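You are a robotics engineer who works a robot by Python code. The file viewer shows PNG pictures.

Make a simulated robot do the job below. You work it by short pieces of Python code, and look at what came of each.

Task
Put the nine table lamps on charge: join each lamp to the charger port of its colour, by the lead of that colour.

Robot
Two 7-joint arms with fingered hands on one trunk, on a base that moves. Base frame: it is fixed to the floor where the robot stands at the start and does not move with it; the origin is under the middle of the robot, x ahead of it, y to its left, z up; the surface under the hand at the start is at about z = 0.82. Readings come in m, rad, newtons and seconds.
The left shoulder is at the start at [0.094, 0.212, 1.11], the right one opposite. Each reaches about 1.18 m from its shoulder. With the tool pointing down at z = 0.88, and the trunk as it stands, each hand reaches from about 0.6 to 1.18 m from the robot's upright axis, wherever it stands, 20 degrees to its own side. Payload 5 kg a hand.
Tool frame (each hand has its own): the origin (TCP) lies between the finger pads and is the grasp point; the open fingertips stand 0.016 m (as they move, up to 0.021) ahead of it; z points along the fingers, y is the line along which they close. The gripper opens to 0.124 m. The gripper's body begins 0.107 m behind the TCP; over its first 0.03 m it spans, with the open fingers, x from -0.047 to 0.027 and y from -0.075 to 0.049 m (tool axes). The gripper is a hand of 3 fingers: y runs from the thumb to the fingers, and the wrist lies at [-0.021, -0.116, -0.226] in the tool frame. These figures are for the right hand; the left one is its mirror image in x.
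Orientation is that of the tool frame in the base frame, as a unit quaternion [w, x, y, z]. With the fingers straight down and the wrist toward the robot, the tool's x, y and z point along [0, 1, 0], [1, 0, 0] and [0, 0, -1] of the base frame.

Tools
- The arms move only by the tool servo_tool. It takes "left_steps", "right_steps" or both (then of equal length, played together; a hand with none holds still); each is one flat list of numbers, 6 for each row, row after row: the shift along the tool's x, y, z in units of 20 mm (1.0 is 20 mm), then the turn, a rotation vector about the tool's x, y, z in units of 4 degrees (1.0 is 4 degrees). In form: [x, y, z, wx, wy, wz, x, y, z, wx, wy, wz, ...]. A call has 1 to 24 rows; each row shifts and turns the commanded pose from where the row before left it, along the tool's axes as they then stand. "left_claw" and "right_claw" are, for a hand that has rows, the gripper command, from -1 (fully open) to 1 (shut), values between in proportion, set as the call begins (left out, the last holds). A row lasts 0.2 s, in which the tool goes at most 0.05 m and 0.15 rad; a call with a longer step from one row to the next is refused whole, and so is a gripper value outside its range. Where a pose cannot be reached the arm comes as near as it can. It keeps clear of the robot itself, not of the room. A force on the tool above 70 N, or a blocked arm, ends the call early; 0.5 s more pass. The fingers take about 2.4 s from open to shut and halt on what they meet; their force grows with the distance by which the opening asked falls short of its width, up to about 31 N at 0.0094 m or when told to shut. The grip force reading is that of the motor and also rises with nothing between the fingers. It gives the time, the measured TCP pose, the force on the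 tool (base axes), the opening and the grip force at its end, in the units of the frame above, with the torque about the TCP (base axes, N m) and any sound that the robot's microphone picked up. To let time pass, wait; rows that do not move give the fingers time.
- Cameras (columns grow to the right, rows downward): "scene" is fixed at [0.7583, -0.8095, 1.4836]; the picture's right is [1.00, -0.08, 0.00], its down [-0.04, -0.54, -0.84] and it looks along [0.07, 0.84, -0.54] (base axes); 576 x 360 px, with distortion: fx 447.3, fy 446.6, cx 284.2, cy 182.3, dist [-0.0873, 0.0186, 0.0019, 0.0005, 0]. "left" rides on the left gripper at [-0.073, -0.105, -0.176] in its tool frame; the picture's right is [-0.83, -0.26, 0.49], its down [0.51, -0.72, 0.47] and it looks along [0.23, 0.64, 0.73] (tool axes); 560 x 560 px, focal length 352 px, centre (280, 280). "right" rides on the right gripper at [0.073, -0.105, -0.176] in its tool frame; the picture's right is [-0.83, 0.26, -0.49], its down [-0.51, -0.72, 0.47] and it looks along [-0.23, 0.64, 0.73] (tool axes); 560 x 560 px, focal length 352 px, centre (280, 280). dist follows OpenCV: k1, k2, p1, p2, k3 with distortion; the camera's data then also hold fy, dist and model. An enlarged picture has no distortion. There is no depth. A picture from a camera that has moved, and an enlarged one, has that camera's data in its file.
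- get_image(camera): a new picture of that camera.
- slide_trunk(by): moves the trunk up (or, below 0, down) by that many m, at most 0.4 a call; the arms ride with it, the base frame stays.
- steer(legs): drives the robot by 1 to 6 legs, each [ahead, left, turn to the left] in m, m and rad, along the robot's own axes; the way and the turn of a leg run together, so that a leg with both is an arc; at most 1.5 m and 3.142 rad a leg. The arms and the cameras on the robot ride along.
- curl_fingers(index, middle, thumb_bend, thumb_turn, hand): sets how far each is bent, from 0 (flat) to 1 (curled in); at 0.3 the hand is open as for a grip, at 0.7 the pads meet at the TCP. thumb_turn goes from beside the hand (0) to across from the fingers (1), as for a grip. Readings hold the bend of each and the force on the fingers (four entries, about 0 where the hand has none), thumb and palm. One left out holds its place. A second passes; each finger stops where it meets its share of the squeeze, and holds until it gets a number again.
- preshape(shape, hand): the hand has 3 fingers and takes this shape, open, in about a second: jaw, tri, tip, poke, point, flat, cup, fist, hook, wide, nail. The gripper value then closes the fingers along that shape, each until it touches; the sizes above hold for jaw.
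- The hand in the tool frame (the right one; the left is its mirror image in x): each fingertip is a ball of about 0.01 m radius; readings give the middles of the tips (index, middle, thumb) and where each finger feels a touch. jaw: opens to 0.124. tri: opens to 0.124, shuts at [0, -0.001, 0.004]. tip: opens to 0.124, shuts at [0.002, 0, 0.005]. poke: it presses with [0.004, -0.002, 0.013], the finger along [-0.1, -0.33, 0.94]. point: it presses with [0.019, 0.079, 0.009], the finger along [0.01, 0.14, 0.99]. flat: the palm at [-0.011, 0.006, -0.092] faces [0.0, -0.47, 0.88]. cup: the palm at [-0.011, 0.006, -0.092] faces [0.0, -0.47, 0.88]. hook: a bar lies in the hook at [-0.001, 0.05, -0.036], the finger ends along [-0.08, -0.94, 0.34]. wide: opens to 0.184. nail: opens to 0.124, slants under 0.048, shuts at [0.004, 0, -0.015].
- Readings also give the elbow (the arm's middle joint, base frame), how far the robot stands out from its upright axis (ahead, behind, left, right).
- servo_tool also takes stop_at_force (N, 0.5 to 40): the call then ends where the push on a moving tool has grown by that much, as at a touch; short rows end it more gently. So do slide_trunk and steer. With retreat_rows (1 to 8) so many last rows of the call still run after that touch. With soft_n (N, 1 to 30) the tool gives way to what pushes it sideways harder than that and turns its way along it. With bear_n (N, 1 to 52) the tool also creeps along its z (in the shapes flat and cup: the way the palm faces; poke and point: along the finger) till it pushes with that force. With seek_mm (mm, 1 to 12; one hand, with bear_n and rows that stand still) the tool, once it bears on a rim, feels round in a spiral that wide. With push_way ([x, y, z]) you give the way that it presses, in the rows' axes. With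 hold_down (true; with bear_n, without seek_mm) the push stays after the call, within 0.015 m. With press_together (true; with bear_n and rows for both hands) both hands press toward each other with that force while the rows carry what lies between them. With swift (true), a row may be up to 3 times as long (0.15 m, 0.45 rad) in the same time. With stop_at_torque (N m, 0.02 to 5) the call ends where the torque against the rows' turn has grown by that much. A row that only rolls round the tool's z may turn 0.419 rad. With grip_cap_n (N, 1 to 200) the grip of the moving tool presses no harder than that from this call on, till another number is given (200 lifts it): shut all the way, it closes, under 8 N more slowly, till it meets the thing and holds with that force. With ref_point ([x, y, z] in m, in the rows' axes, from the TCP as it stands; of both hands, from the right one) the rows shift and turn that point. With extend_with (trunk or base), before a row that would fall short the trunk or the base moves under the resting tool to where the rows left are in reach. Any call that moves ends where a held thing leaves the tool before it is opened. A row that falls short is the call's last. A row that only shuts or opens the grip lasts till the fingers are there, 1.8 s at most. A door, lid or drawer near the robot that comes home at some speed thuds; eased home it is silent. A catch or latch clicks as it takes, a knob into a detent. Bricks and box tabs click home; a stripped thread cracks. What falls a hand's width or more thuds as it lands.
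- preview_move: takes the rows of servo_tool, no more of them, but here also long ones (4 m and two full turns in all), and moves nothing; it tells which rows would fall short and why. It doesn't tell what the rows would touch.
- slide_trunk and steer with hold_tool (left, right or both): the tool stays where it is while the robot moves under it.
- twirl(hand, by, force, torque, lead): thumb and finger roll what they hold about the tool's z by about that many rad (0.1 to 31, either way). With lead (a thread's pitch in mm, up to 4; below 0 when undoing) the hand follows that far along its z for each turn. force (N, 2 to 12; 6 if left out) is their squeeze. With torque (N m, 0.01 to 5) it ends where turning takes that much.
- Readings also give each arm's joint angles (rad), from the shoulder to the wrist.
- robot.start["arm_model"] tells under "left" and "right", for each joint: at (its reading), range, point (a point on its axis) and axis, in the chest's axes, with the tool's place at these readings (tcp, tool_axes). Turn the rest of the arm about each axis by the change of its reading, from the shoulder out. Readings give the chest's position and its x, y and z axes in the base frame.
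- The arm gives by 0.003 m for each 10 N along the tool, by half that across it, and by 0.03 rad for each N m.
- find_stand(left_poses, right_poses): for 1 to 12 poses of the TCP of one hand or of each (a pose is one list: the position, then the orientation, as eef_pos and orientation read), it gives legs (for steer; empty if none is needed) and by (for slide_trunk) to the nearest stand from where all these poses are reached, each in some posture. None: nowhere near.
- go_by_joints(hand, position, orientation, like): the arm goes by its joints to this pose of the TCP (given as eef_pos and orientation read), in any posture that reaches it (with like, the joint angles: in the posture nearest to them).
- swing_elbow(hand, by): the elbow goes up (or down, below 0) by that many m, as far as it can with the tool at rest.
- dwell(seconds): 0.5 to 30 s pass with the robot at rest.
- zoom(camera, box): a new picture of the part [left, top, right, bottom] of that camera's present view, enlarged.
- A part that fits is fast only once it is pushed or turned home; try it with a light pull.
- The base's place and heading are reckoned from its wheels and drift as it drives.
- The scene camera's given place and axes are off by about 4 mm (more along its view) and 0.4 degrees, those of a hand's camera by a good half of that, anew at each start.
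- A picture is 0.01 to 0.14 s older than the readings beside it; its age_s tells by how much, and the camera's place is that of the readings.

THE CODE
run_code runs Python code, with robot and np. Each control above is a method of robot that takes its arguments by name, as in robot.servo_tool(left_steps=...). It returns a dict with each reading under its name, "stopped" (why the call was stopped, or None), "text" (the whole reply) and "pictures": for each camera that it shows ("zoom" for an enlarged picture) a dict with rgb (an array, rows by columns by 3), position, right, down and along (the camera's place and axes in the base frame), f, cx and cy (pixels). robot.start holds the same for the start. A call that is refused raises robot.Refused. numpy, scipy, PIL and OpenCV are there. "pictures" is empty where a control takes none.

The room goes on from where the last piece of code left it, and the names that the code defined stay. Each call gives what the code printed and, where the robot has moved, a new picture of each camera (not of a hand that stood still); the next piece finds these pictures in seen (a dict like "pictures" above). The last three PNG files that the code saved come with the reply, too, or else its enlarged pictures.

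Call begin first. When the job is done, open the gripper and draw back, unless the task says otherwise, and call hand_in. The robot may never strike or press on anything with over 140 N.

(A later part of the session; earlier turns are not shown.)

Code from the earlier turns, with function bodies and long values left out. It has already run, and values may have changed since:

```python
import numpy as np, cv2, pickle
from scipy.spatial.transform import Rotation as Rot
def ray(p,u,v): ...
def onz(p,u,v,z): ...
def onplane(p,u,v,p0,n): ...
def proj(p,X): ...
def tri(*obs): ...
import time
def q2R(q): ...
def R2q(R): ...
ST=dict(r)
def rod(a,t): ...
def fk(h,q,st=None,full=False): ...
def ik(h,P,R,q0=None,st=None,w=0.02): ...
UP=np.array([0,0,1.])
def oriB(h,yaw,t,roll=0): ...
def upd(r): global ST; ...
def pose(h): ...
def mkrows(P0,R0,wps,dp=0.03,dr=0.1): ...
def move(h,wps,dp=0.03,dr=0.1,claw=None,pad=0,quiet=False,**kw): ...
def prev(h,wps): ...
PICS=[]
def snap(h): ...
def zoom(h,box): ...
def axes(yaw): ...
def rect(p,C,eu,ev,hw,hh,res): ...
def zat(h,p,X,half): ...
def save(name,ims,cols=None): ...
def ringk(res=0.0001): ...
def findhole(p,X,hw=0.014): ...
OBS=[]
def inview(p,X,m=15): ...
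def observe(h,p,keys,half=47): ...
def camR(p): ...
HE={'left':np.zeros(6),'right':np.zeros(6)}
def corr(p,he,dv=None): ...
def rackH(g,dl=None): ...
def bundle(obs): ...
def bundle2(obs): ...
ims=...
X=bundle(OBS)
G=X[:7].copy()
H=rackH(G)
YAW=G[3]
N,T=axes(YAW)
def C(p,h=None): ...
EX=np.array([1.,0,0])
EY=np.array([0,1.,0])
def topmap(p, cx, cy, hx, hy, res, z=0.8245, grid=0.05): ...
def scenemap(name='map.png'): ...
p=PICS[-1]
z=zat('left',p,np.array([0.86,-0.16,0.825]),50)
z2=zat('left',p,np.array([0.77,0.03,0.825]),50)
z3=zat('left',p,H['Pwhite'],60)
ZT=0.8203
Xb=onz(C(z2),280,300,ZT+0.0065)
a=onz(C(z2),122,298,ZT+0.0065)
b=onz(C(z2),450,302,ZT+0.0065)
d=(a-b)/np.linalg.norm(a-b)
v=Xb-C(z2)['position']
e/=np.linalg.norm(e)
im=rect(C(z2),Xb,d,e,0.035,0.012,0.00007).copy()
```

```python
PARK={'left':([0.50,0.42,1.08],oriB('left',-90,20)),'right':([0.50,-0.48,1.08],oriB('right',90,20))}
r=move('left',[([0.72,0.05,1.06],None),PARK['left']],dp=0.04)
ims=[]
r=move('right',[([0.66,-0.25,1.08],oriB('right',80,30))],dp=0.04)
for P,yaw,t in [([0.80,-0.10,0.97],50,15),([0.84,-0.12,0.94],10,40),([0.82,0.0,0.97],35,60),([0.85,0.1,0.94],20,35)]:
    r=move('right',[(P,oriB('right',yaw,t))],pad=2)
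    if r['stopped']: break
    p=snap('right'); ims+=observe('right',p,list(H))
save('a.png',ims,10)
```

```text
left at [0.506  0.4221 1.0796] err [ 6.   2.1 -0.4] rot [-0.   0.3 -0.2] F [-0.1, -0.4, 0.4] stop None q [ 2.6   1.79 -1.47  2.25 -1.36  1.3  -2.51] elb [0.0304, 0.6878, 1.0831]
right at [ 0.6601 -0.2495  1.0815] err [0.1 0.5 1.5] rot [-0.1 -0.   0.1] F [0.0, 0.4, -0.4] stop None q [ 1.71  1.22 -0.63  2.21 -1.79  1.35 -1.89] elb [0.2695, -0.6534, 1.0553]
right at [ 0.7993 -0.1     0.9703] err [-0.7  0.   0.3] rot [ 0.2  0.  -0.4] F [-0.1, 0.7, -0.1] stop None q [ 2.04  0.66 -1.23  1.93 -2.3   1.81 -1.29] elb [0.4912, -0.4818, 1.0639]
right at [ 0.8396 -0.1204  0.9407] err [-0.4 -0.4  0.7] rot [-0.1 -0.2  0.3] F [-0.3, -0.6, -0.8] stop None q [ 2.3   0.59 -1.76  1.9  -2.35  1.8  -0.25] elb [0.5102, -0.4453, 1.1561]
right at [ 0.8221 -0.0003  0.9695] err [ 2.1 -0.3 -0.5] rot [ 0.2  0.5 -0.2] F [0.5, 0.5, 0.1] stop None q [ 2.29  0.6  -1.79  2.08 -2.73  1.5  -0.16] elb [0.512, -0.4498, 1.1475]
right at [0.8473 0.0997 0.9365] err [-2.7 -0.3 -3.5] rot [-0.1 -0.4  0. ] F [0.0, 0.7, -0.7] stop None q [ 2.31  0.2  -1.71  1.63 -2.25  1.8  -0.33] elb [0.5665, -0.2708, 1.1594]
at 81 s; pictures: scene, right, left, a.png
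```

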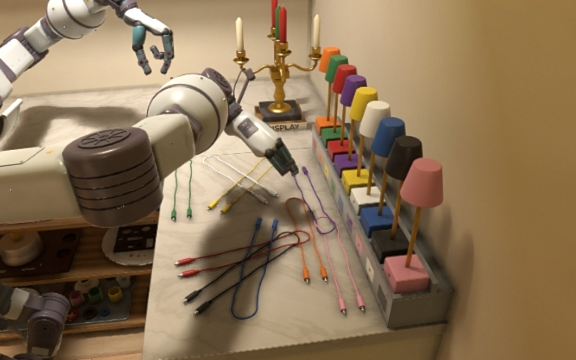

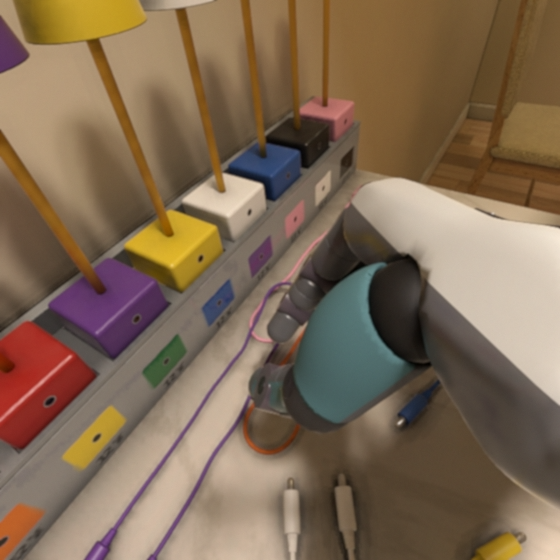

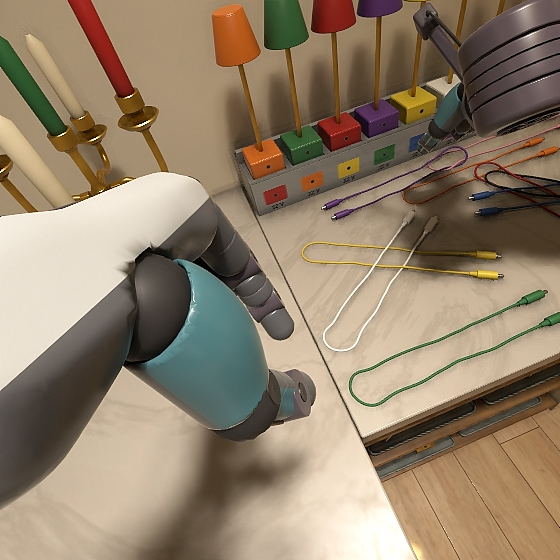

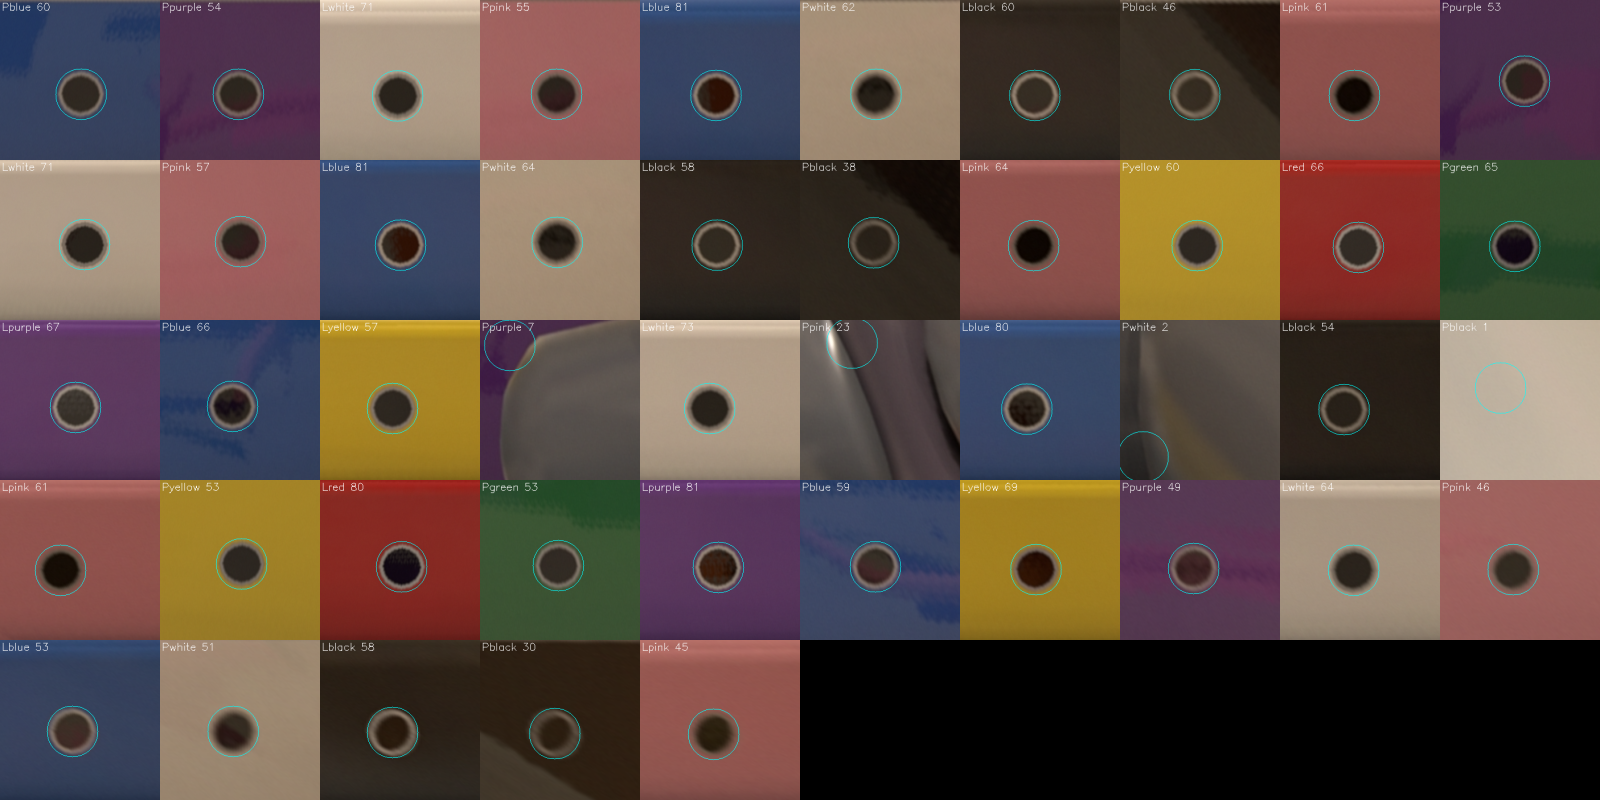

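```python
X=bundle(OBS)
HE['left']=X[25:31].copy(); HE['right']=X[31:37].copy(); G=X[:7].copy(); H=rackH(G); YAW=G[3]; N,T=axes(YAW); ZT=G[2]-0.0352
from scipy.ndimage import map_coordinates
from scipy.optimize import minimize
RB=0.0059; LB=0.026; LP=0.009; RP=0.00275
def outline(F,d,cam,rear=True):
    # F: middle of the body's front face, d: towards the pin. Gives edge points, outward normals (3D) and weights
    v=F-cam; v/=np.linalg.norm(v); e=np.cross(d,v); e/=np.linalg.norm(e); w=np.cross(e,d)  # w: away from the camera
    P=[];Nn=[];W=[]
    for sg in (1,-1):
        for s in np.linspace(-0.001,-LB+0.001,16): P.append(F+d*s+sg*RB*e);Nn.append(sg*e);W.append(1)
        for s in np.linspace(0.0025,LP-0.002,5): P.append(F+d*s+sg*RP*e);Nn.append(sg*e);W.append(1)
        if rear:
            for s in np.linspace(0.002,0.009,5): P.append(F-d*(LB+s)+sg*(0.0039-0.13*s)*e);Nn.append(sg*e);W.append(0.7)
    c=np.sign(d@v) or 1   # >0: the pin points away from the camera, so the front edge seen is the near one
    for a in np.linspace(-1.1,1.1,9):
        P.append(F+RB*(np.sin(a)*e-np.cos(a)*w));Nn.append(d);W.append(1.0)
    if rear:
        for a in (-1.0,-0.85,0.85,1.0):
            P.append(F-d*LB+RB*(np.sin(a)*e+c*np.cos(a)*w));Nn.append(-d);W.append(1.0)
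    for a in (-0.0008,0,0.0008): P.append(F+d*LP+a*e);Nn.append(d);W.append(1)
    return np.array(P),np.array(Nn),np.array(W)
def feat(p,sig):
    g=np.log(p['rgb'].astype(np.float32)+12); m=g.mean(2,keepdims=True)
    g=np.concatenate([m*1.0,(g-m)*2.0],2)
    return cv2.GaussianBlur(g,(0,0),sig)
def samp(g,uv):
    uv=(uv-0.5).astype(np.float32); return cv2.remap(g,uv[:,None,0],uv[:,None,1],cv2.INTER_LINEAR,borderMode=cv2.BORDER_REPLICATE)[:,0]
def escore(p,g,F,d,dl,rear=True,mask=None,cap=0.6):
    P,Nn,W=outline(F,d,p['position'],rear)
    a=samp(g,proj(p,P+Nn*dl)); b=samp(g,proj(p,P-Nn*dl))
    s=np.tanh(np.linalg.norm(a-b,axis=1)/cap)
    if mask is not None: W=W*mask(P)
    return (s*W).sum()/max(W.sum(),1)
def dvec(yaw,pitch=0):
    y,q=np.radians(yaw),np.radians(pitch); return np.array([np.cos(y)*np.cos(q),np.sin(y)*np.cos(q),np.sin(q)])
def draw(p,F,d,rear=True,gain=1.3):
    im=np.clip(p['rgb']*gain,0,255).astype(np.uint8).copy()
    for u,v in proj(p,outline(F,d,p['position'],rear)[0]): cv2.circle(im,(int(u),int(v)),1,(0,255,255),-1)
    return im
def fit_table(p,xy,yaw,rad=0.008,dyaw=12):
    # xy: rough middle of the body
    pxmm=p['f']/np.linalg.norm(np.r_[xy,ZT]-p['position'])/1000
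    def mk(x): d=dvec(x[2]); return np.array([x[0]/1000,x[1]/1000,ZT+RB])+d*LB/2,d
    g=feat(p,pxmm*0.6); c=[]
    d0=dvec(yaw)[:2]; e0=np.array([-d0[1],d0[0]])
    for a in np.arange(-rad,rad+1e-6,0.002):
        for b in np.arange(-rad,rad+1e-6,0.0013):
            for y in np.arange(-dyaw,dyaw+0.1,6):
                x=np.r_[(np.array(xy)+a*d0+b*e0)*1000,yaw+y]; c.append((escore(p,g,*mk(x),0.0009),x))
    c.sort(key=lambda t:-t[0]); g2=feat(p,pxmm*0.25); best=None
    for s,x in c[:4]:
        for gg,dl,st in ((g,0.0008,1.0),(g2,0.0004,0.4)):
            o=minimize(lambda x:-escore(p,gg,*mk(x),dl),x,method='Nelder-Mead',options=dict(initial_simplex=np.vstack([x,x+np.diag([st,st,3*st])]),xatol=0.03,fatol=1e-4)); x=o.x
        if best is None or o.fun<best.fun: best=o
    F,d=mk(best.x); return F,best.x[2],-best.fun,draw(p,F,d)
r=move('right',[([0.83,0.19,0.90],oriB('right',95,35))],pad=2)
p=snap('right'); ims=[]
for xy in [(0.866,0.257),(0.902,0.26)]:
    z=C(zat('right',p,np.r_[xy,ZT+RB],47)); t0=time.time(); F,yaw,s,im=fit_table(z,xy,97); print(F,yaw,s,time.time()-t0); ims.append(im)
save('a.png',ims)
```

```text
rms 0.03203983134618995 mm max 0.14853096052403209
rack [0.9673 0.0482 0.8545 3.4702 0.0762 0.0061 0.0591] [0.0005 0.0005 0.0008 0.0693 0.0001 0.0002 0.0001]
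dl [[-0.0045 -0.0183  0.003   0.0756 -0.0567  0.0173  0.0076  0.0031 -0.0268]
 [ 0.0088  0.049   0.0155  0.0184 -0.0059  0.0055  0.0152  0.0146  0.0463]]
he [-2.5219  2.266   2.3019  2.2724 -1.3437  1.8806  1.8385 -0.4792 -2.1531  0.881  -2.4561 -0.6514] [0.5088 0.6314 0.73   1.172  1.2203 1.1343 0.5392 0.646  0.7089 1.2516 1.5217 1.3562]
[[-0.0205 -0.6459 -0.2163  1.7262  1.0524 -0.1191]
 [-0.3199  0.5172 -0.1498  0.3898  0.638   0.8848]
 [ 0.4114  0.4742  0.7973  0.7888 -1.126  -0.1494]
 [-0.2883 -0.6269 -0.3601 -2.64    0.6693 -0.7432]
 [-0.0286  0.8408  0.3078  0.3148 -0.7352  0.1931]
 [ 0.6194  0.4033 -0.1752 -0.6932 -0.0417  0.8601]
 [-0.3271 -1.7707 -0.1266 -0.4351  0.0019 -0.4891]
 [ 0.0514 -0.1901  0.2053 -0.5568 -0.125  -0.4377]
 [-0.0308 -0.2013  0.1332  0.8393 -0.0681  0.0784]
 [-0.08    0.6106 -0.2104  0.8787  0.7699 -0.202 ]
 [ 0.1018 -0.2603  0.2657 -0.8739 -0.9434 -1.4863]
 [ 0.1289  0.0353 -0.0673  0.1393  0.1046  0.994 ]]
right at [0.8325 0.1882 0.903 ] err [ 2.5 -1.8  3. ] rot [-0.2 -0.1  0.1] F [-1.1, 0.0, 0.5] stop None q [ 2.3   0.4  -1.78  1.64 -2.07  0.69 -1.47] elb [0.5471, -0.3624, 1.1489]
[0.872  0.2629 0.8252] 94.19027829541557 0.7628255696938588 0.7359375953674316
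[0.9061 0.2693 0.8252] 97.94632417164027 0.7964100718956727 0.5254979133605957
at 84 s; pictures: scene, right, a.png
```

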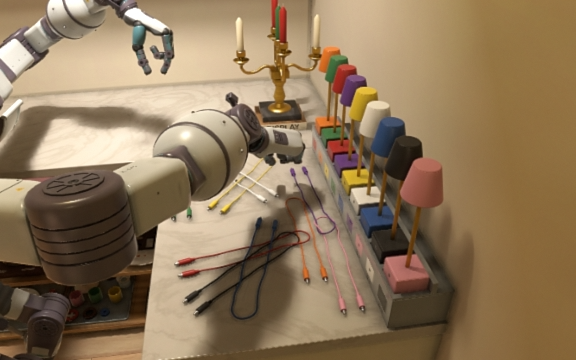

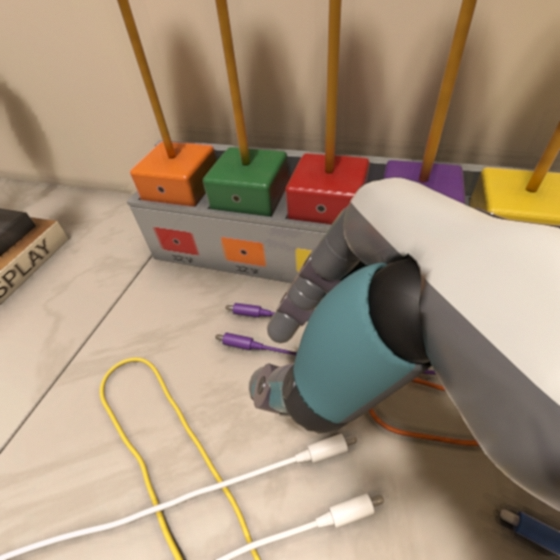

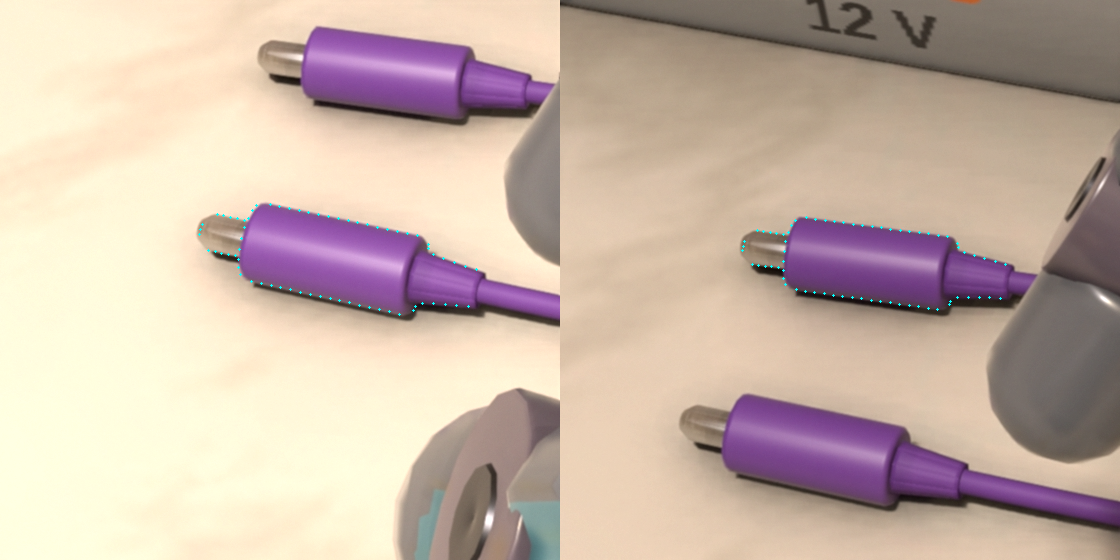

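```python
CMD={}
def move(h,wps,dp=0.03,dr=0.1,claw=None,pad=0,quiet=False,blend=0.4,**kw):
    P0,R0=CMD.get(h) or pose(h)
    rows=mkrows(P0,R0,wps,dp,dr)+[np.zeros(6)]*pad
    Pc,Rc=P0,R0
    for a,b in wps:
        if a is not None: Pc=np.asarray(a,float)
        if b is not None: Rc=b
    for i in range(0,len(rows),24):
        a={h+'_steps':[float(x) for x in np.concatenate(rows[i:i+24])]}
        if claw is not None: a[h+'_claw']=claw
        r=upd(robot.servo_tool(**a,**kw))
        if r['stopped']: break
    P,R=pose(h); w=Rot.from_matrix(R@Rc.T).as_rotvec()
    if r['stopped'] or 'bear_n' in kw or 'soft_n' in kw or np.linalg.norm(P-Pc)>0.01: CMD[h]=(P,R)
    else: CMD[h]=(Pc+blend*(P-Pc),Rot.from_rotvec(w*blend).as_matrix()@Rc)
    if not quiet or r['stopped'] or np.linalg.norm(P-Pc)>0.004:
        print(h,'at',P,'err',((P-Pc)*1000).round(1),'rot',np.degrees(w).round(1),'F',r.get(h+'_mean force',r[h+'_wrist_force']),'stop',r['stopped'],'q',np.round(r[h+'_joint angles'],2),'elb',np.round(r[h+'_elbow'],2))
    return r
def settle(h,P,R,tol=0.0012,n=3,**kw):
    for i in range(n):
        r=move(h,[(P,R)],pad=1,quiet=True,blend=0.7,**kw)
        if r['stopped'] or (np.linalg.norm(pose(h)[0]-P)<tol and np.linalg.norm(Rot.from_matrix(pose(h)[1]@R.T).as_rotvec())<0.012): break
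    return r
def hs(h): print(h,'open',ST[h+'_opening'],'grip',ST[h+'_finger_force'],'ff',ST[h+'_finger forces'],'tips',ST[h+'_fingertips'],'F',ST[h+'_wrist_force'])
TIP={'right':np.array([0.001,0,0.004]),'left':np.array([-0.001,0,0.004])}
def down(h,F,yaw,t=35,side=0.0,back=0.017,claw=0.72):
    d=dvec(yaw); R=oriB(h,yaw,t); e=np.cross(UP,d)
    P=F-d*back+e*side; P[2]=ZT+0.010; P=P-R@TIP[h]
    r=move(h,[(P+UP*0.04,R)],claw=claw,quiet=True)
    if r['stopped']: return r
    r=move(h,[(P+UP*0.018,R)],dp=0.011,quiet=True,pad=1)
    r=settle(h,P+UP*0.018,R)
    r=move(h,[(P+UP*0.005,R)],dp=0.003,quiet=True,stop_at_force=3)
    if not r['stopped']: r=move(h,[(P-UP*0.004,R)],dp=0.0008,stop_at_force=2)
    print('height over plan',(pose(h)[0]-P)*1000); hs(h)
    return r
z=C(zat('right',p,np.r_[0.871,0.25,ZT+RB],47)); F,yaw,s,im=fit_table(z,(0.872,0.25),95); print(F,yaw,s)
r=down('right',F,yaw,side=0.001)
print(r['text'][:300])
z=zoom('right',[190,270,350,430]); z=zoom('scene',[250,140,350,200])
```

```text
[0.872  0.2629 0.8252] 94.2118507281912 0.7642876047354478
right at [0.8735 0.2437 0.8373] err [1.1 1.  9.3] rot [ 0.3 -0.  -0.4] F [0.0, -0.2, 1.5] stop stopped in row 3 (right hand): the force on the tool changed by as much as was asked; the commanded pose now lies on the row's line, as far along as the tool got q [ 2.2   0.25 -1.8   1.43 -2.12  0.63 -1.47] elb [ 0.57 -0.3   1.11]
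height over plan [1.0672 0.9553 5.3315]
right open 0.0144 grip 0.1 ff [0.0, 0.0, 0.0, 0.0, 1.3, 0.0] tips [[0.0012, 0.019, 0.0059], [-0.0139, -0.0041, -0.0572], [-0.0006, -0.0188, 0.0037]] F [0.0, -0.2, 1.5]
t: 89.1
left_eef_pos: [0.5047, 0.4234, 1.0796]
left_orientation: [0.121, 0.697, 0.696, -0.125]
left_wrist_force: [0.1, 0.1, 0.5]
left_wrist_torque: [0.03, -0.04, -0.02]
left_opening: 0.0255
left_finger_force: 0.1
left_shape: tip
left_bend: [0.61, 0.93, 0.62, 1.0]
left_finger forces: [0.0, 0.1, 0.1,
at 89 s; pictures: scene, right, 232_zoom.png, 238_zoom.png, 239_zoom.png
```

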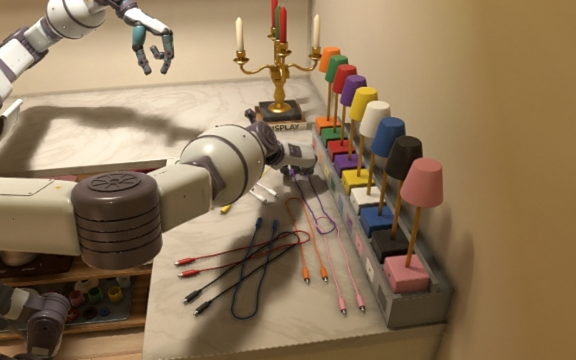

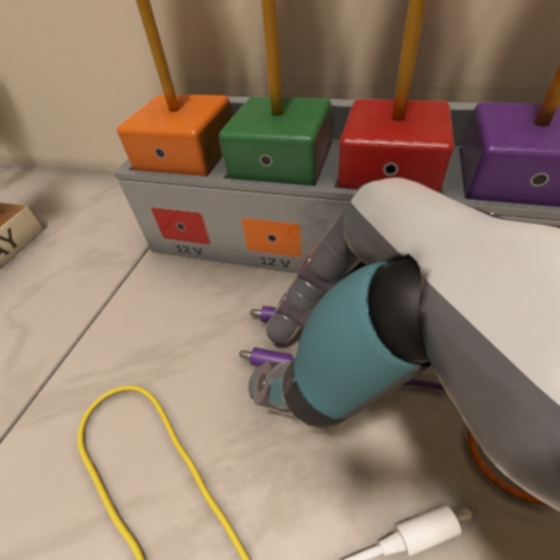

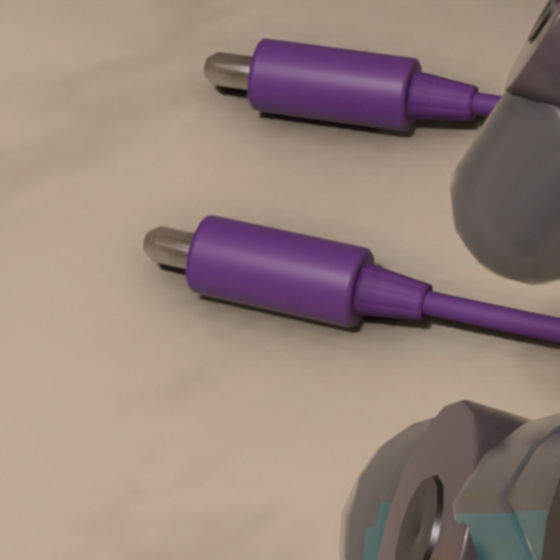

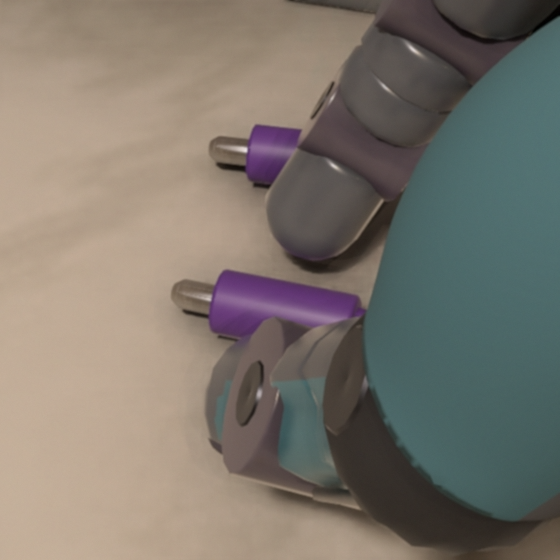

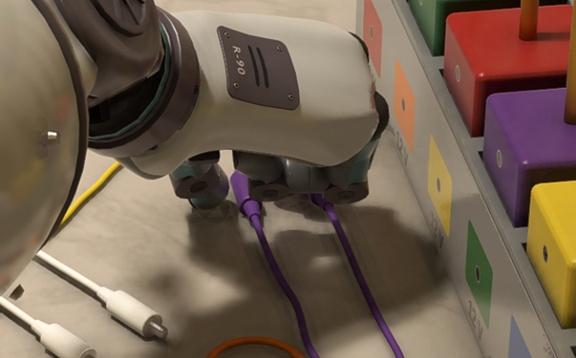

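```python
print(r['text'][r['text'].find('right_eef'):])
r=upd(robot.dwell(seconds=1)); print(r['text'][r['text'].find('right_eef'):][:700])
p2=snap('right'); z2=C(zat('right',p2,F,47)); F2,yaw2,s2,im=fit_table(z2,(0.872,0.25),95,rad=0.004); print(F2,yaw2,s2)
print(tri((z,*proj(z,F)),(z2,*proj(z2,F2))))
P,R=pose('right'); tips=np.array(ST['right_fingertips'])@R.T+P; print(tips)
z3=C(zoom('right',[200,290,340,430])); im3=z3['rgb'].copy()
for tp in tips:
    u,v=proj(z3,tp); cv2.circle(im3,(int(u),int(v)),int(z3['f']*0.01/((tp-z3['position'])@z3['along'])),(0,255,255),1)
save('a.png',[im,im3])
```

```text
right_eef_pos: [0.8735, 0.2437, 0.8373]
right_orientation: [-0.221, 0.651, 0.696, 0.207]
right_wrist_force: [0.0, -0.2, 1.5]
right_wrist_torque: [-0.01, 0.05, 0.01]
right_opening: 0.0144
right_finger_force: 0.1
right_shape: tip
right_bend: [0.63, 0.93, 0.66, 1.0]
right_finger forces: [0.0, 0.0, 0.0, 0.0, 1.3, 0.0]
right_fingertips: [[0.0012, 0.019, 0.0059], [-0.0139, -0.0041, -0.0572], [-0.0006, -0.0188, 0.0037]]
right_touch: [-, -, [-0.0085, -0.022, 0.0158]]
right_joint angles: [2.197, 0.248, -1.796, 1.429, -2.124, 0.634, -1.468]
right_elbow: [0.5662, -0.2959, 1.1054]
right joints allow a turn about the tool's z of: [2.094, -2.094]
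trunk travel left (down, up): [-0.296, 0.268]
robot x, y, heading: [-0.002, 0.0001, 0.0]
stands out: [0.93, 0.294, 0.766, 0.381]
chest position: [0.0785, 0.0009, 1.1168]
chest axes: [[0.8174, 0.0001, -0.576], [0.0, 1.0, 0.0], [0.576, 0.0, 0.8174]]
stopped in row 3 (right hand): the force on the tool changed by as much as was asked; the commanded pose now lies on the row's line, as far along as the tool got
right_eef_pos: [0.8735, 0.2439, 0.837]
right_orientation: [-0.221, 0.651, 0.696, 0.207]
right_wrist_force: [0.2, 0.9, 1.2]
right_mean force: [0.07, 0.22, 0.81]
right_wrist_torque: [0.02, 0.02, 0.04]
right_opening: 0.0178
right_finger_force: 0.0
right_shape: tip
right_bend: [0.63, 0.93, 0.64, 1.0]
right_finger forces: [0.1, 0.1, 0.0, 0.1, 0.7, 0.1]
right_fingertips: [[0.0012, 0.019, 0.0059], [-0.0139, -0.0041, -0.0572], [0.0001, -0.0201, 0.0032]]
right_touch: [-, -, [-0.0073, -0.0222, 0.0151]]
right_joint angles: [2.196, 0.248, -1.796, 1.429, -2.126, 0.634, -1.466]
right_elbow: [0.5672, -0.2944, 1.1041]
trunk travel left (down, up): [-0.296, 0.268]
robot x, y, heading: [-0.002, 0.0001, 0.0]
s
[0.8717 0.2631 0.8252] 94.1556069858348 0.5531089939284497
(array([0.8719, 0.2633, 0.8249]), array([0.0001, 0.0001]))
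[[0.8922 0.2495 0.8329]
 [0.8723 0.1994 0.8757]
 [0.8533 0.2445 0.8344]]
at 90 s; pictures: scene, right, a.png
```

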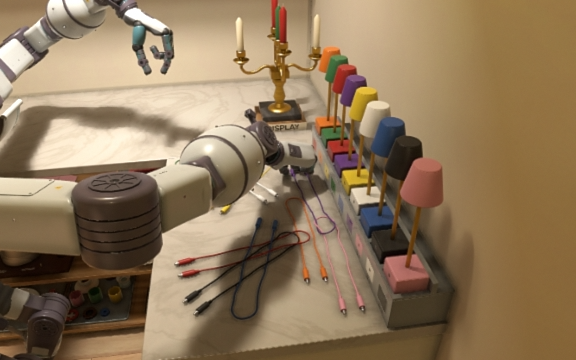

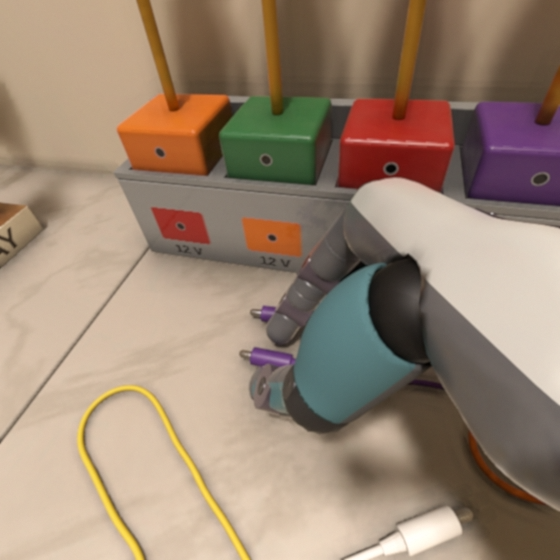

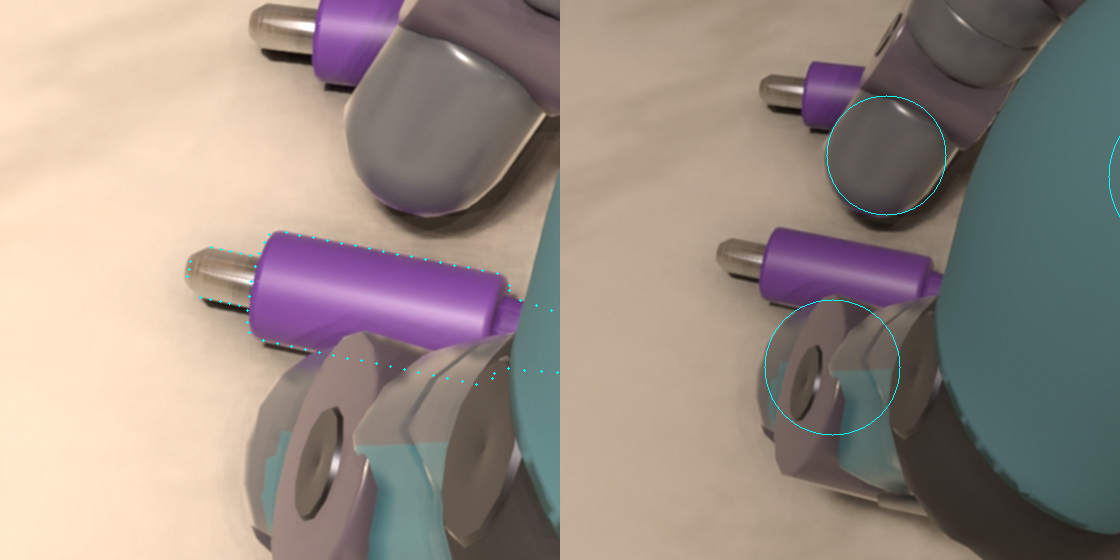

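```python
def hs(h):
    print(h,'open',ST[h+'_opening'],'grip',ST[h+'_finger_force'],'ff',ST[h+'_finger forces'],'tips',ST[h+'_fingertips'][0],ST[h+'_fingertips'][2],'touch',ST.get(h+'_touch'),'F',ST.get(h+'_mean force',ST[h+'_wrist_force']))
def upd(r):
    for h in ('left','right'):
        if h+'_eef_pos' in r: ST.pop(h+'_touch',None); ST.pop(h+'_mean force',None)
    for k,v in r.items():
        if k!='pictures': ST[k]=v
    return r
r=move('right',[(pose('right')[0]-UP*0.001,None)],pad=2); hs('right')
r=upd(robot.servo_tool(right_steps=[0]*6*8,right_claw=1.0,grip_cap_n=8)); hs('right'); print(r['stopped'])
z=zoom('right',[200,290,340,430])
```

```text
right at [0.8733 0.2433 0.8372] err [-0.2 -0.6  1.2] rot [-0.1  0.1 -0.1] F [-0.05, -1.13, 4.29] stop None q [ 2.2   0.25 -1.8   1.43 -2.12  0.63 -1.47] elb [ 0.57 -0.3   1.1 ]
right open 0.0149 grip 0.0 ff [0.0, 0.0, 0.0, 0.0, 4.2, 0.0] tips [0.0012, 0.019, 0.0059] [0.0001, -0.0192, 0.0036] touch [None, None, [-0.0087, -0.0228, 0.0163]] F [-0.05, -1.13, 4.29]
right open 0.003 grip 5.4 ff [3.8, 0.1, 0.1, 0.0, 5.8, 0.0] tips [0.0033, 0.01, 0.0044] [0.0014, -0.0118, 0.0041] touch [[-0.0003, 0.0045, 0.0087], None, [-0.0033, -0.0075, 0.0102]] F [-0.77, 0.06, 3.35]
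None
at 93 s; pictures: scene, right, 248_zoom.png
```

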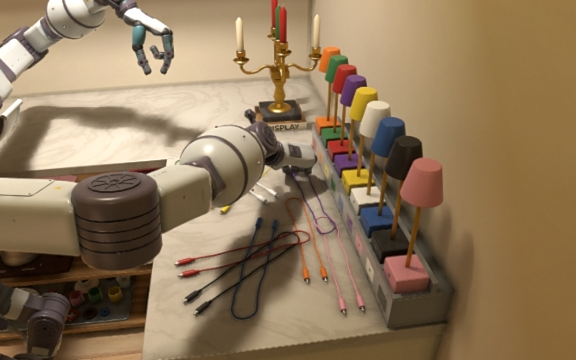

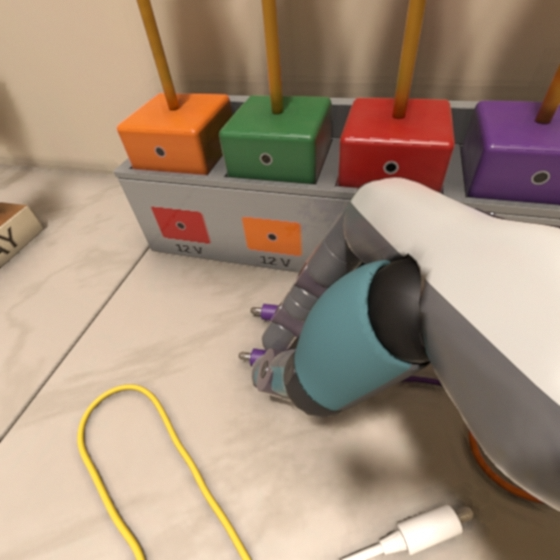

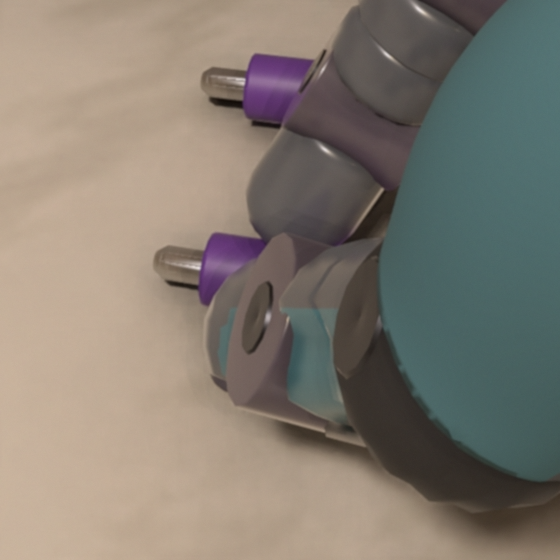

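```python
r=move('right',[(pose('right')[0]+UP*0.005,None)],dp=0.002,pad=3); hs('right')
z=zoom('right',[200,290,340,430]); z=zoom('scene',[270,150,330,190])
```

```text
right at [0.8706 0.2427 0.8424] err [-1.3 -0.6  1. ] rot [ 0. -0.  0.] F [0.51, 0.44, 1.04] stop stopped in row 6 (right hand): the held thing left the tool; the commanded pose is now the measured one q [ 2.2   0.26 -1.79  1.44 -2.13  0.64 -1.46] elb [ 0.57 -0.3   1.11]
right open 0.0 grip 4.5 ff [0.1, 0.1, 0.0, 0.0, 0.0, 0.0] tips [0.0036, 0.0082, 0.0059] [0.0002, -0.0078, 0.0037] touch None F [0.51, 0.44, 1.04]
at 95 s; pictures: scene, right, 251_zoom.png, 252_zoom.png
```

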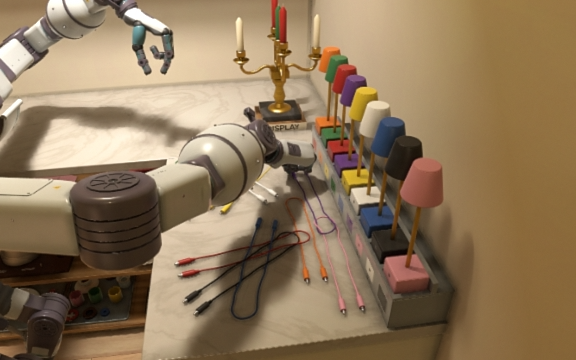

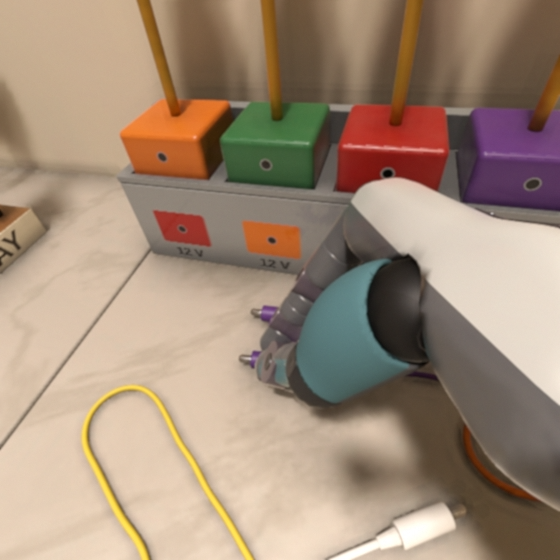

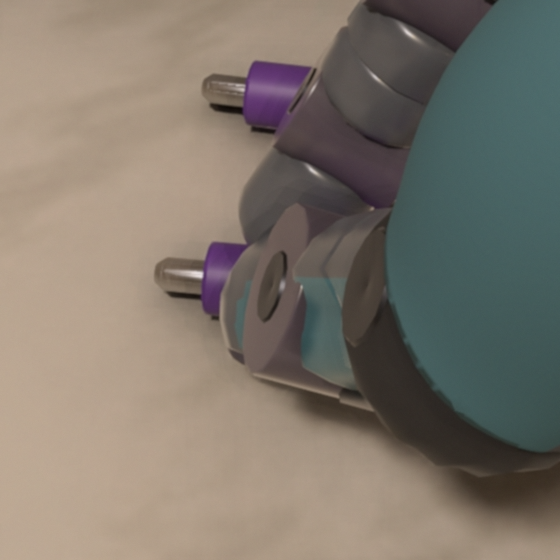

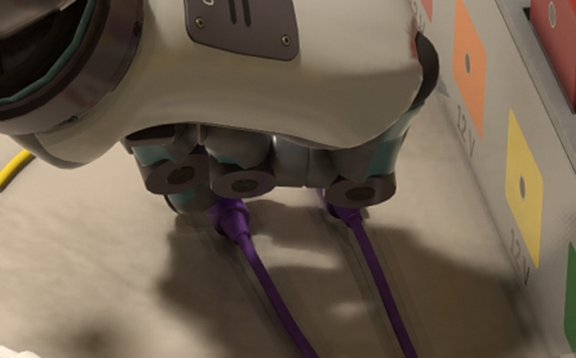

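```python
r=move('right',[(pose('right')[0]+UP*0.05,None)],claw=0.6,quiet=True)
r=move('right',[([0.80,0.12,0.95],None),([0.70,-0.07,0.98],oriB('right',90,35))],dp=0.04)
r=move('left',[([0.62,0.26,1.05],None),([0.74,0.14,0.98],oriB('left',-125,45))],dp=0.04,pad=2)
def toolview(hc,h,hw=0.07,hh=0.045,res=0.00014,zc=-0.02):
    p=snap(hc); P,R=pose(h); c=P+R[:,2]*zc
    half=int(p['f']*hw/np.linalg.norm(c-p['position'])*1.25)
    z=C(zat(hc,p,c,half)); im=rect(z,c,R[:,1],R[:,2],hw,hh,res).copy()
    for k in np.arange(-0.06,0.061,0.01):
        i=int(round((k+hw)/res)); cv2.line(im,(i,0),(i,12),(0,255,255),1); cv2.putText(im,'%d'%round(k*1000),(i+2,22),0,0.4,(0,255,255),1)
    for k in np.arange(-0.06,0.021,0.01):
        j=int(round((k-zc+hh)/res)); cv2.line(im,(0,j),(12,j),(0,255,255),1); cv2.putText(im,'%d'%round(k*1000),(14,j+4),0,0.4,(0,255,255),1)
    for tp in ST[h+'_fingertips']:
        cv2.circle(im,(int((tp[1]+hw)/res),int((tp[2]-zc+hh)/res)),3,(255,0,0),-1)
    return im
r=upd(robot.servo_tool(right_steps=[0]*6*3,right_claw=0.8)); hs('right')
save('a.png',toolview('left','right'))
upd(robot.preshape(shape='nail',hand='right')); r=upd(robot.servo_tool(right_steps=[0]*6*3,right_claw=0.8)); hs('right')
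save('b.png',toolview('left','right'))
```

```text
right at [ 0.6988 -0.0719  0.98  ] err [-1.2 -1.9  0. ] rot [-0.  -0.4 -0. ] F [-0.3, 0.7, -0.1] stop None q [ 2.45  1.03 -1.78  2.18 -1.97  0.79 -1.56] elb [ 0.37 -0.6   1.17]
left at [0.7413 0.1387 0.982 ] err [ 1.3 -1.3  2. ] rot [-0.1 -0.1 -0.2] F [0.21, -0.24, -0.04] stop None q [ 2.1   1.   -1.42  1.69 -0.9   0.94 -3.01] elb [0.38 0.6  1.09]
right open 0.0142 grip 0.0 ff [0.0, 0.0, 0.0, 0.1, 0.0, 0.1] tips [0.0027, 0.0167, 0.0048] [0.0002, -0.0171, 0.0045] touch None F [-0.23, -0.11, 0.16]
right open 0.0128 grip 0.0 ff [0.1, 0.1, 0.1, 0.0, 0.1, 0.1] tips [0.0043, 0.0158, -0.0142] [0.0033, -0.0164, -0.0162] touch None F [0.02, -0.03, 0.02]
at 108 s; pictures: scene, right, left, a.png, b.png
```

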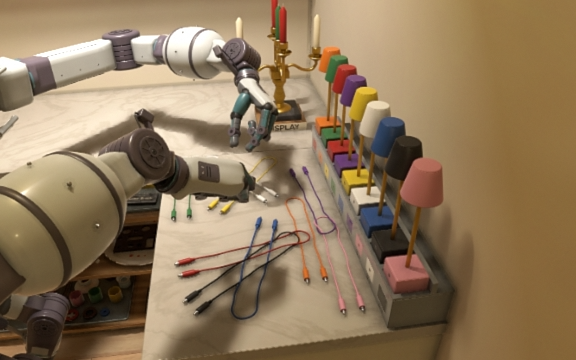

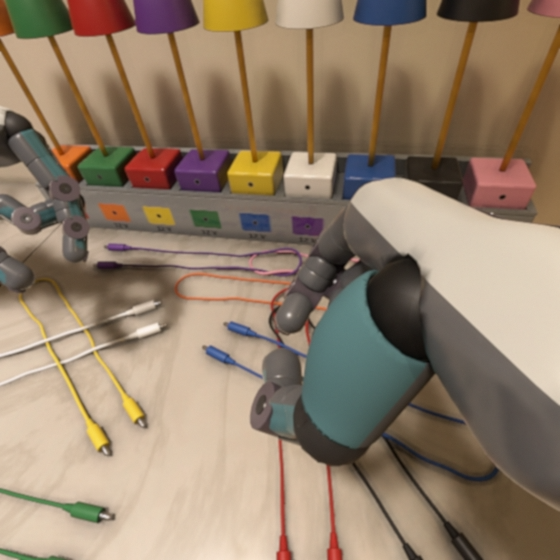

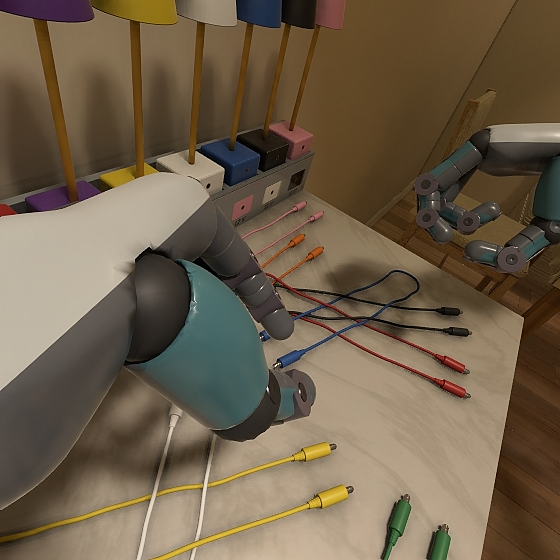

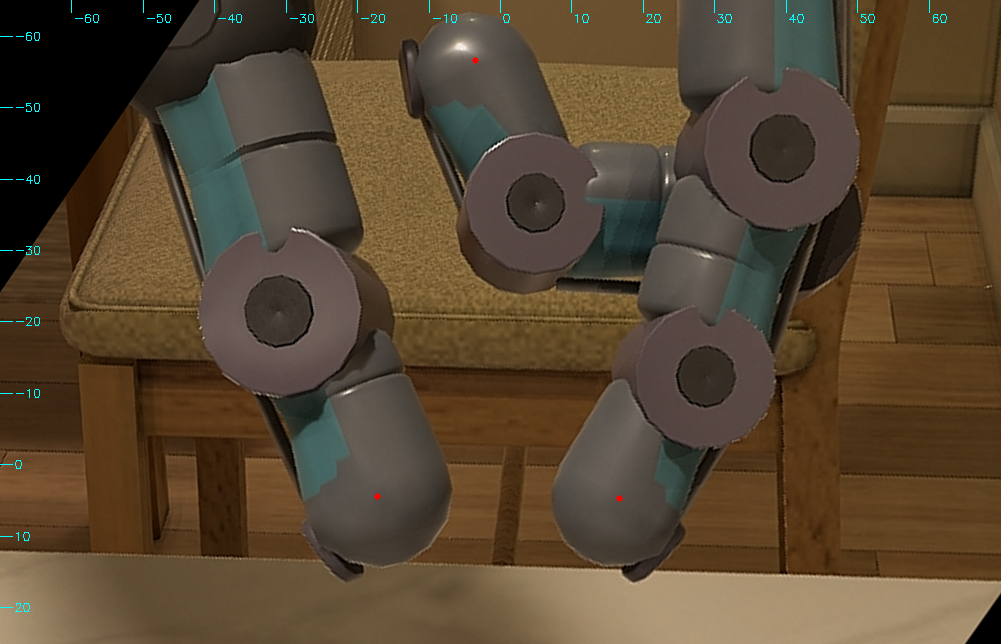

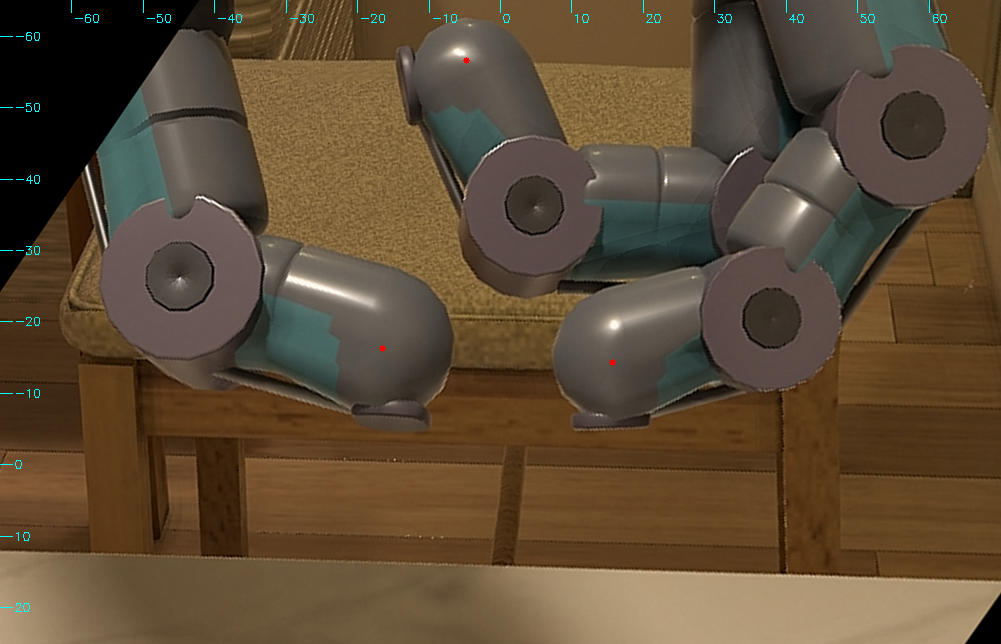

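```python
r=move('left',[([0.62,0.28,1.06],oriB('left',-110,30)),PARK['left']],dp=0.04,quiet=True)
upd(robot.preshape(shape='tip',hand='right'))
r=move('right',[([0.83,0.19,0.91],oriB('right',95,30))],claw=0.7,pad=2,grip_cap_n=10)
def look(h,xy,yaw,rad=0.008,dyaw=12,p=None):
    p=p or snap(h); z=C(zat(h,p,np.r_[xy,ZT+RB],47)); F,yaw,s,im=fit_table(z,xy,yaw,rad,dyaw); print('plug front',F,'yaw %.1f score %.2f'%(yaw,s)); return F,yaw,s,im
F,yaw,s,im=look('right',(0.872,0.25),95)
R=oriB('right',yaw,25); P=F-dvec(yaw)*0.014; P[2]=ZT+0.0185
r=move('right',[(P+UP*0.03,R)],quiet=True,pad=1); settle('right',P+UP*0.015,R)
r=move('right',[(P+UP*0.001,R)],dp=0.003,stop_at_force=3); hs('right')
r=move('right',[(P+UP*0.001+np.array([-0.055,0,0]),R)],dp=0.005,stop_at_force=5); hs('right')
r=move('right',[(pose('right')[0]+np.array([0.003,0,0.01]),R),([0.79,0.19,0.91],None)],dp=0.015,pad=2)
```

```text
right at [0.8298 0.1879 0.909 ] err [-0.2 -2.1 -1. ] rot [ 0.1  0.3 -0.1] F [0.53, 0.47, 0.02] stop None q [ 2.33  0.38 -1.78  1.64 -2.03  0.77 -1.52] elb [ 0.55 -0.35  1.16]
plug front [0.8691 0.2637 0.8252] yaw 101.0 score 0.78
right at [0.8714 0.251  0.8383] err [-0.4  1.1 -0.5] rot [-0.2 -0.   0.2] F [0.3, 0.0, -0.4] stop None q [ 2.26  0.18 -1.84  1.35 -1.93  0.69 -1.76] elb [ 0.57 -0.26  1.13]
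right open 0.02 grip 0.1 ff [0.0, 0.1, 0.1, 0.1, 0.0, 0.1] tips [0.0021, 0.0181, 0.0057] [0.0002, -0.021, 0.0042] touch None F [0.3, 0.0, -0.4]
right at [0.8167 0.2501 0.8388] err [-0.1  0.2  0. ] rot [ 0.2  0.1 -0.3] F [-0.9, -0.4, -0.2] stop None q [ 2.27  0.23 -1.83  1.53 -2.07  0.75 -1.58] elb [ 0.57 -0.29  1.13]
right open 0.0204 grip 0.1 ff [0.0, 0.1, 0.1, 0.0, 0.1, 0.0] tips [0.0021, 0.0181, 0.0057] [0.0002, -0.021, 0.0042] touch None F [-0.9, -0.4, -0.2]
right at [0.7913 0.1897 0.9099] err [ 1.3 -0.3 -0.1] rot [ 0.1  0.2 -0.4] F [-0.47, -0.03, 0.07] stop None q [ 2.37  0.37 -1.81  1.71 -1.99  0.8  -1.6 ] elb [ 0.55 -0.35  1.18]
at 123 s; pictures: scene, right, left, 269_zoom.png
```

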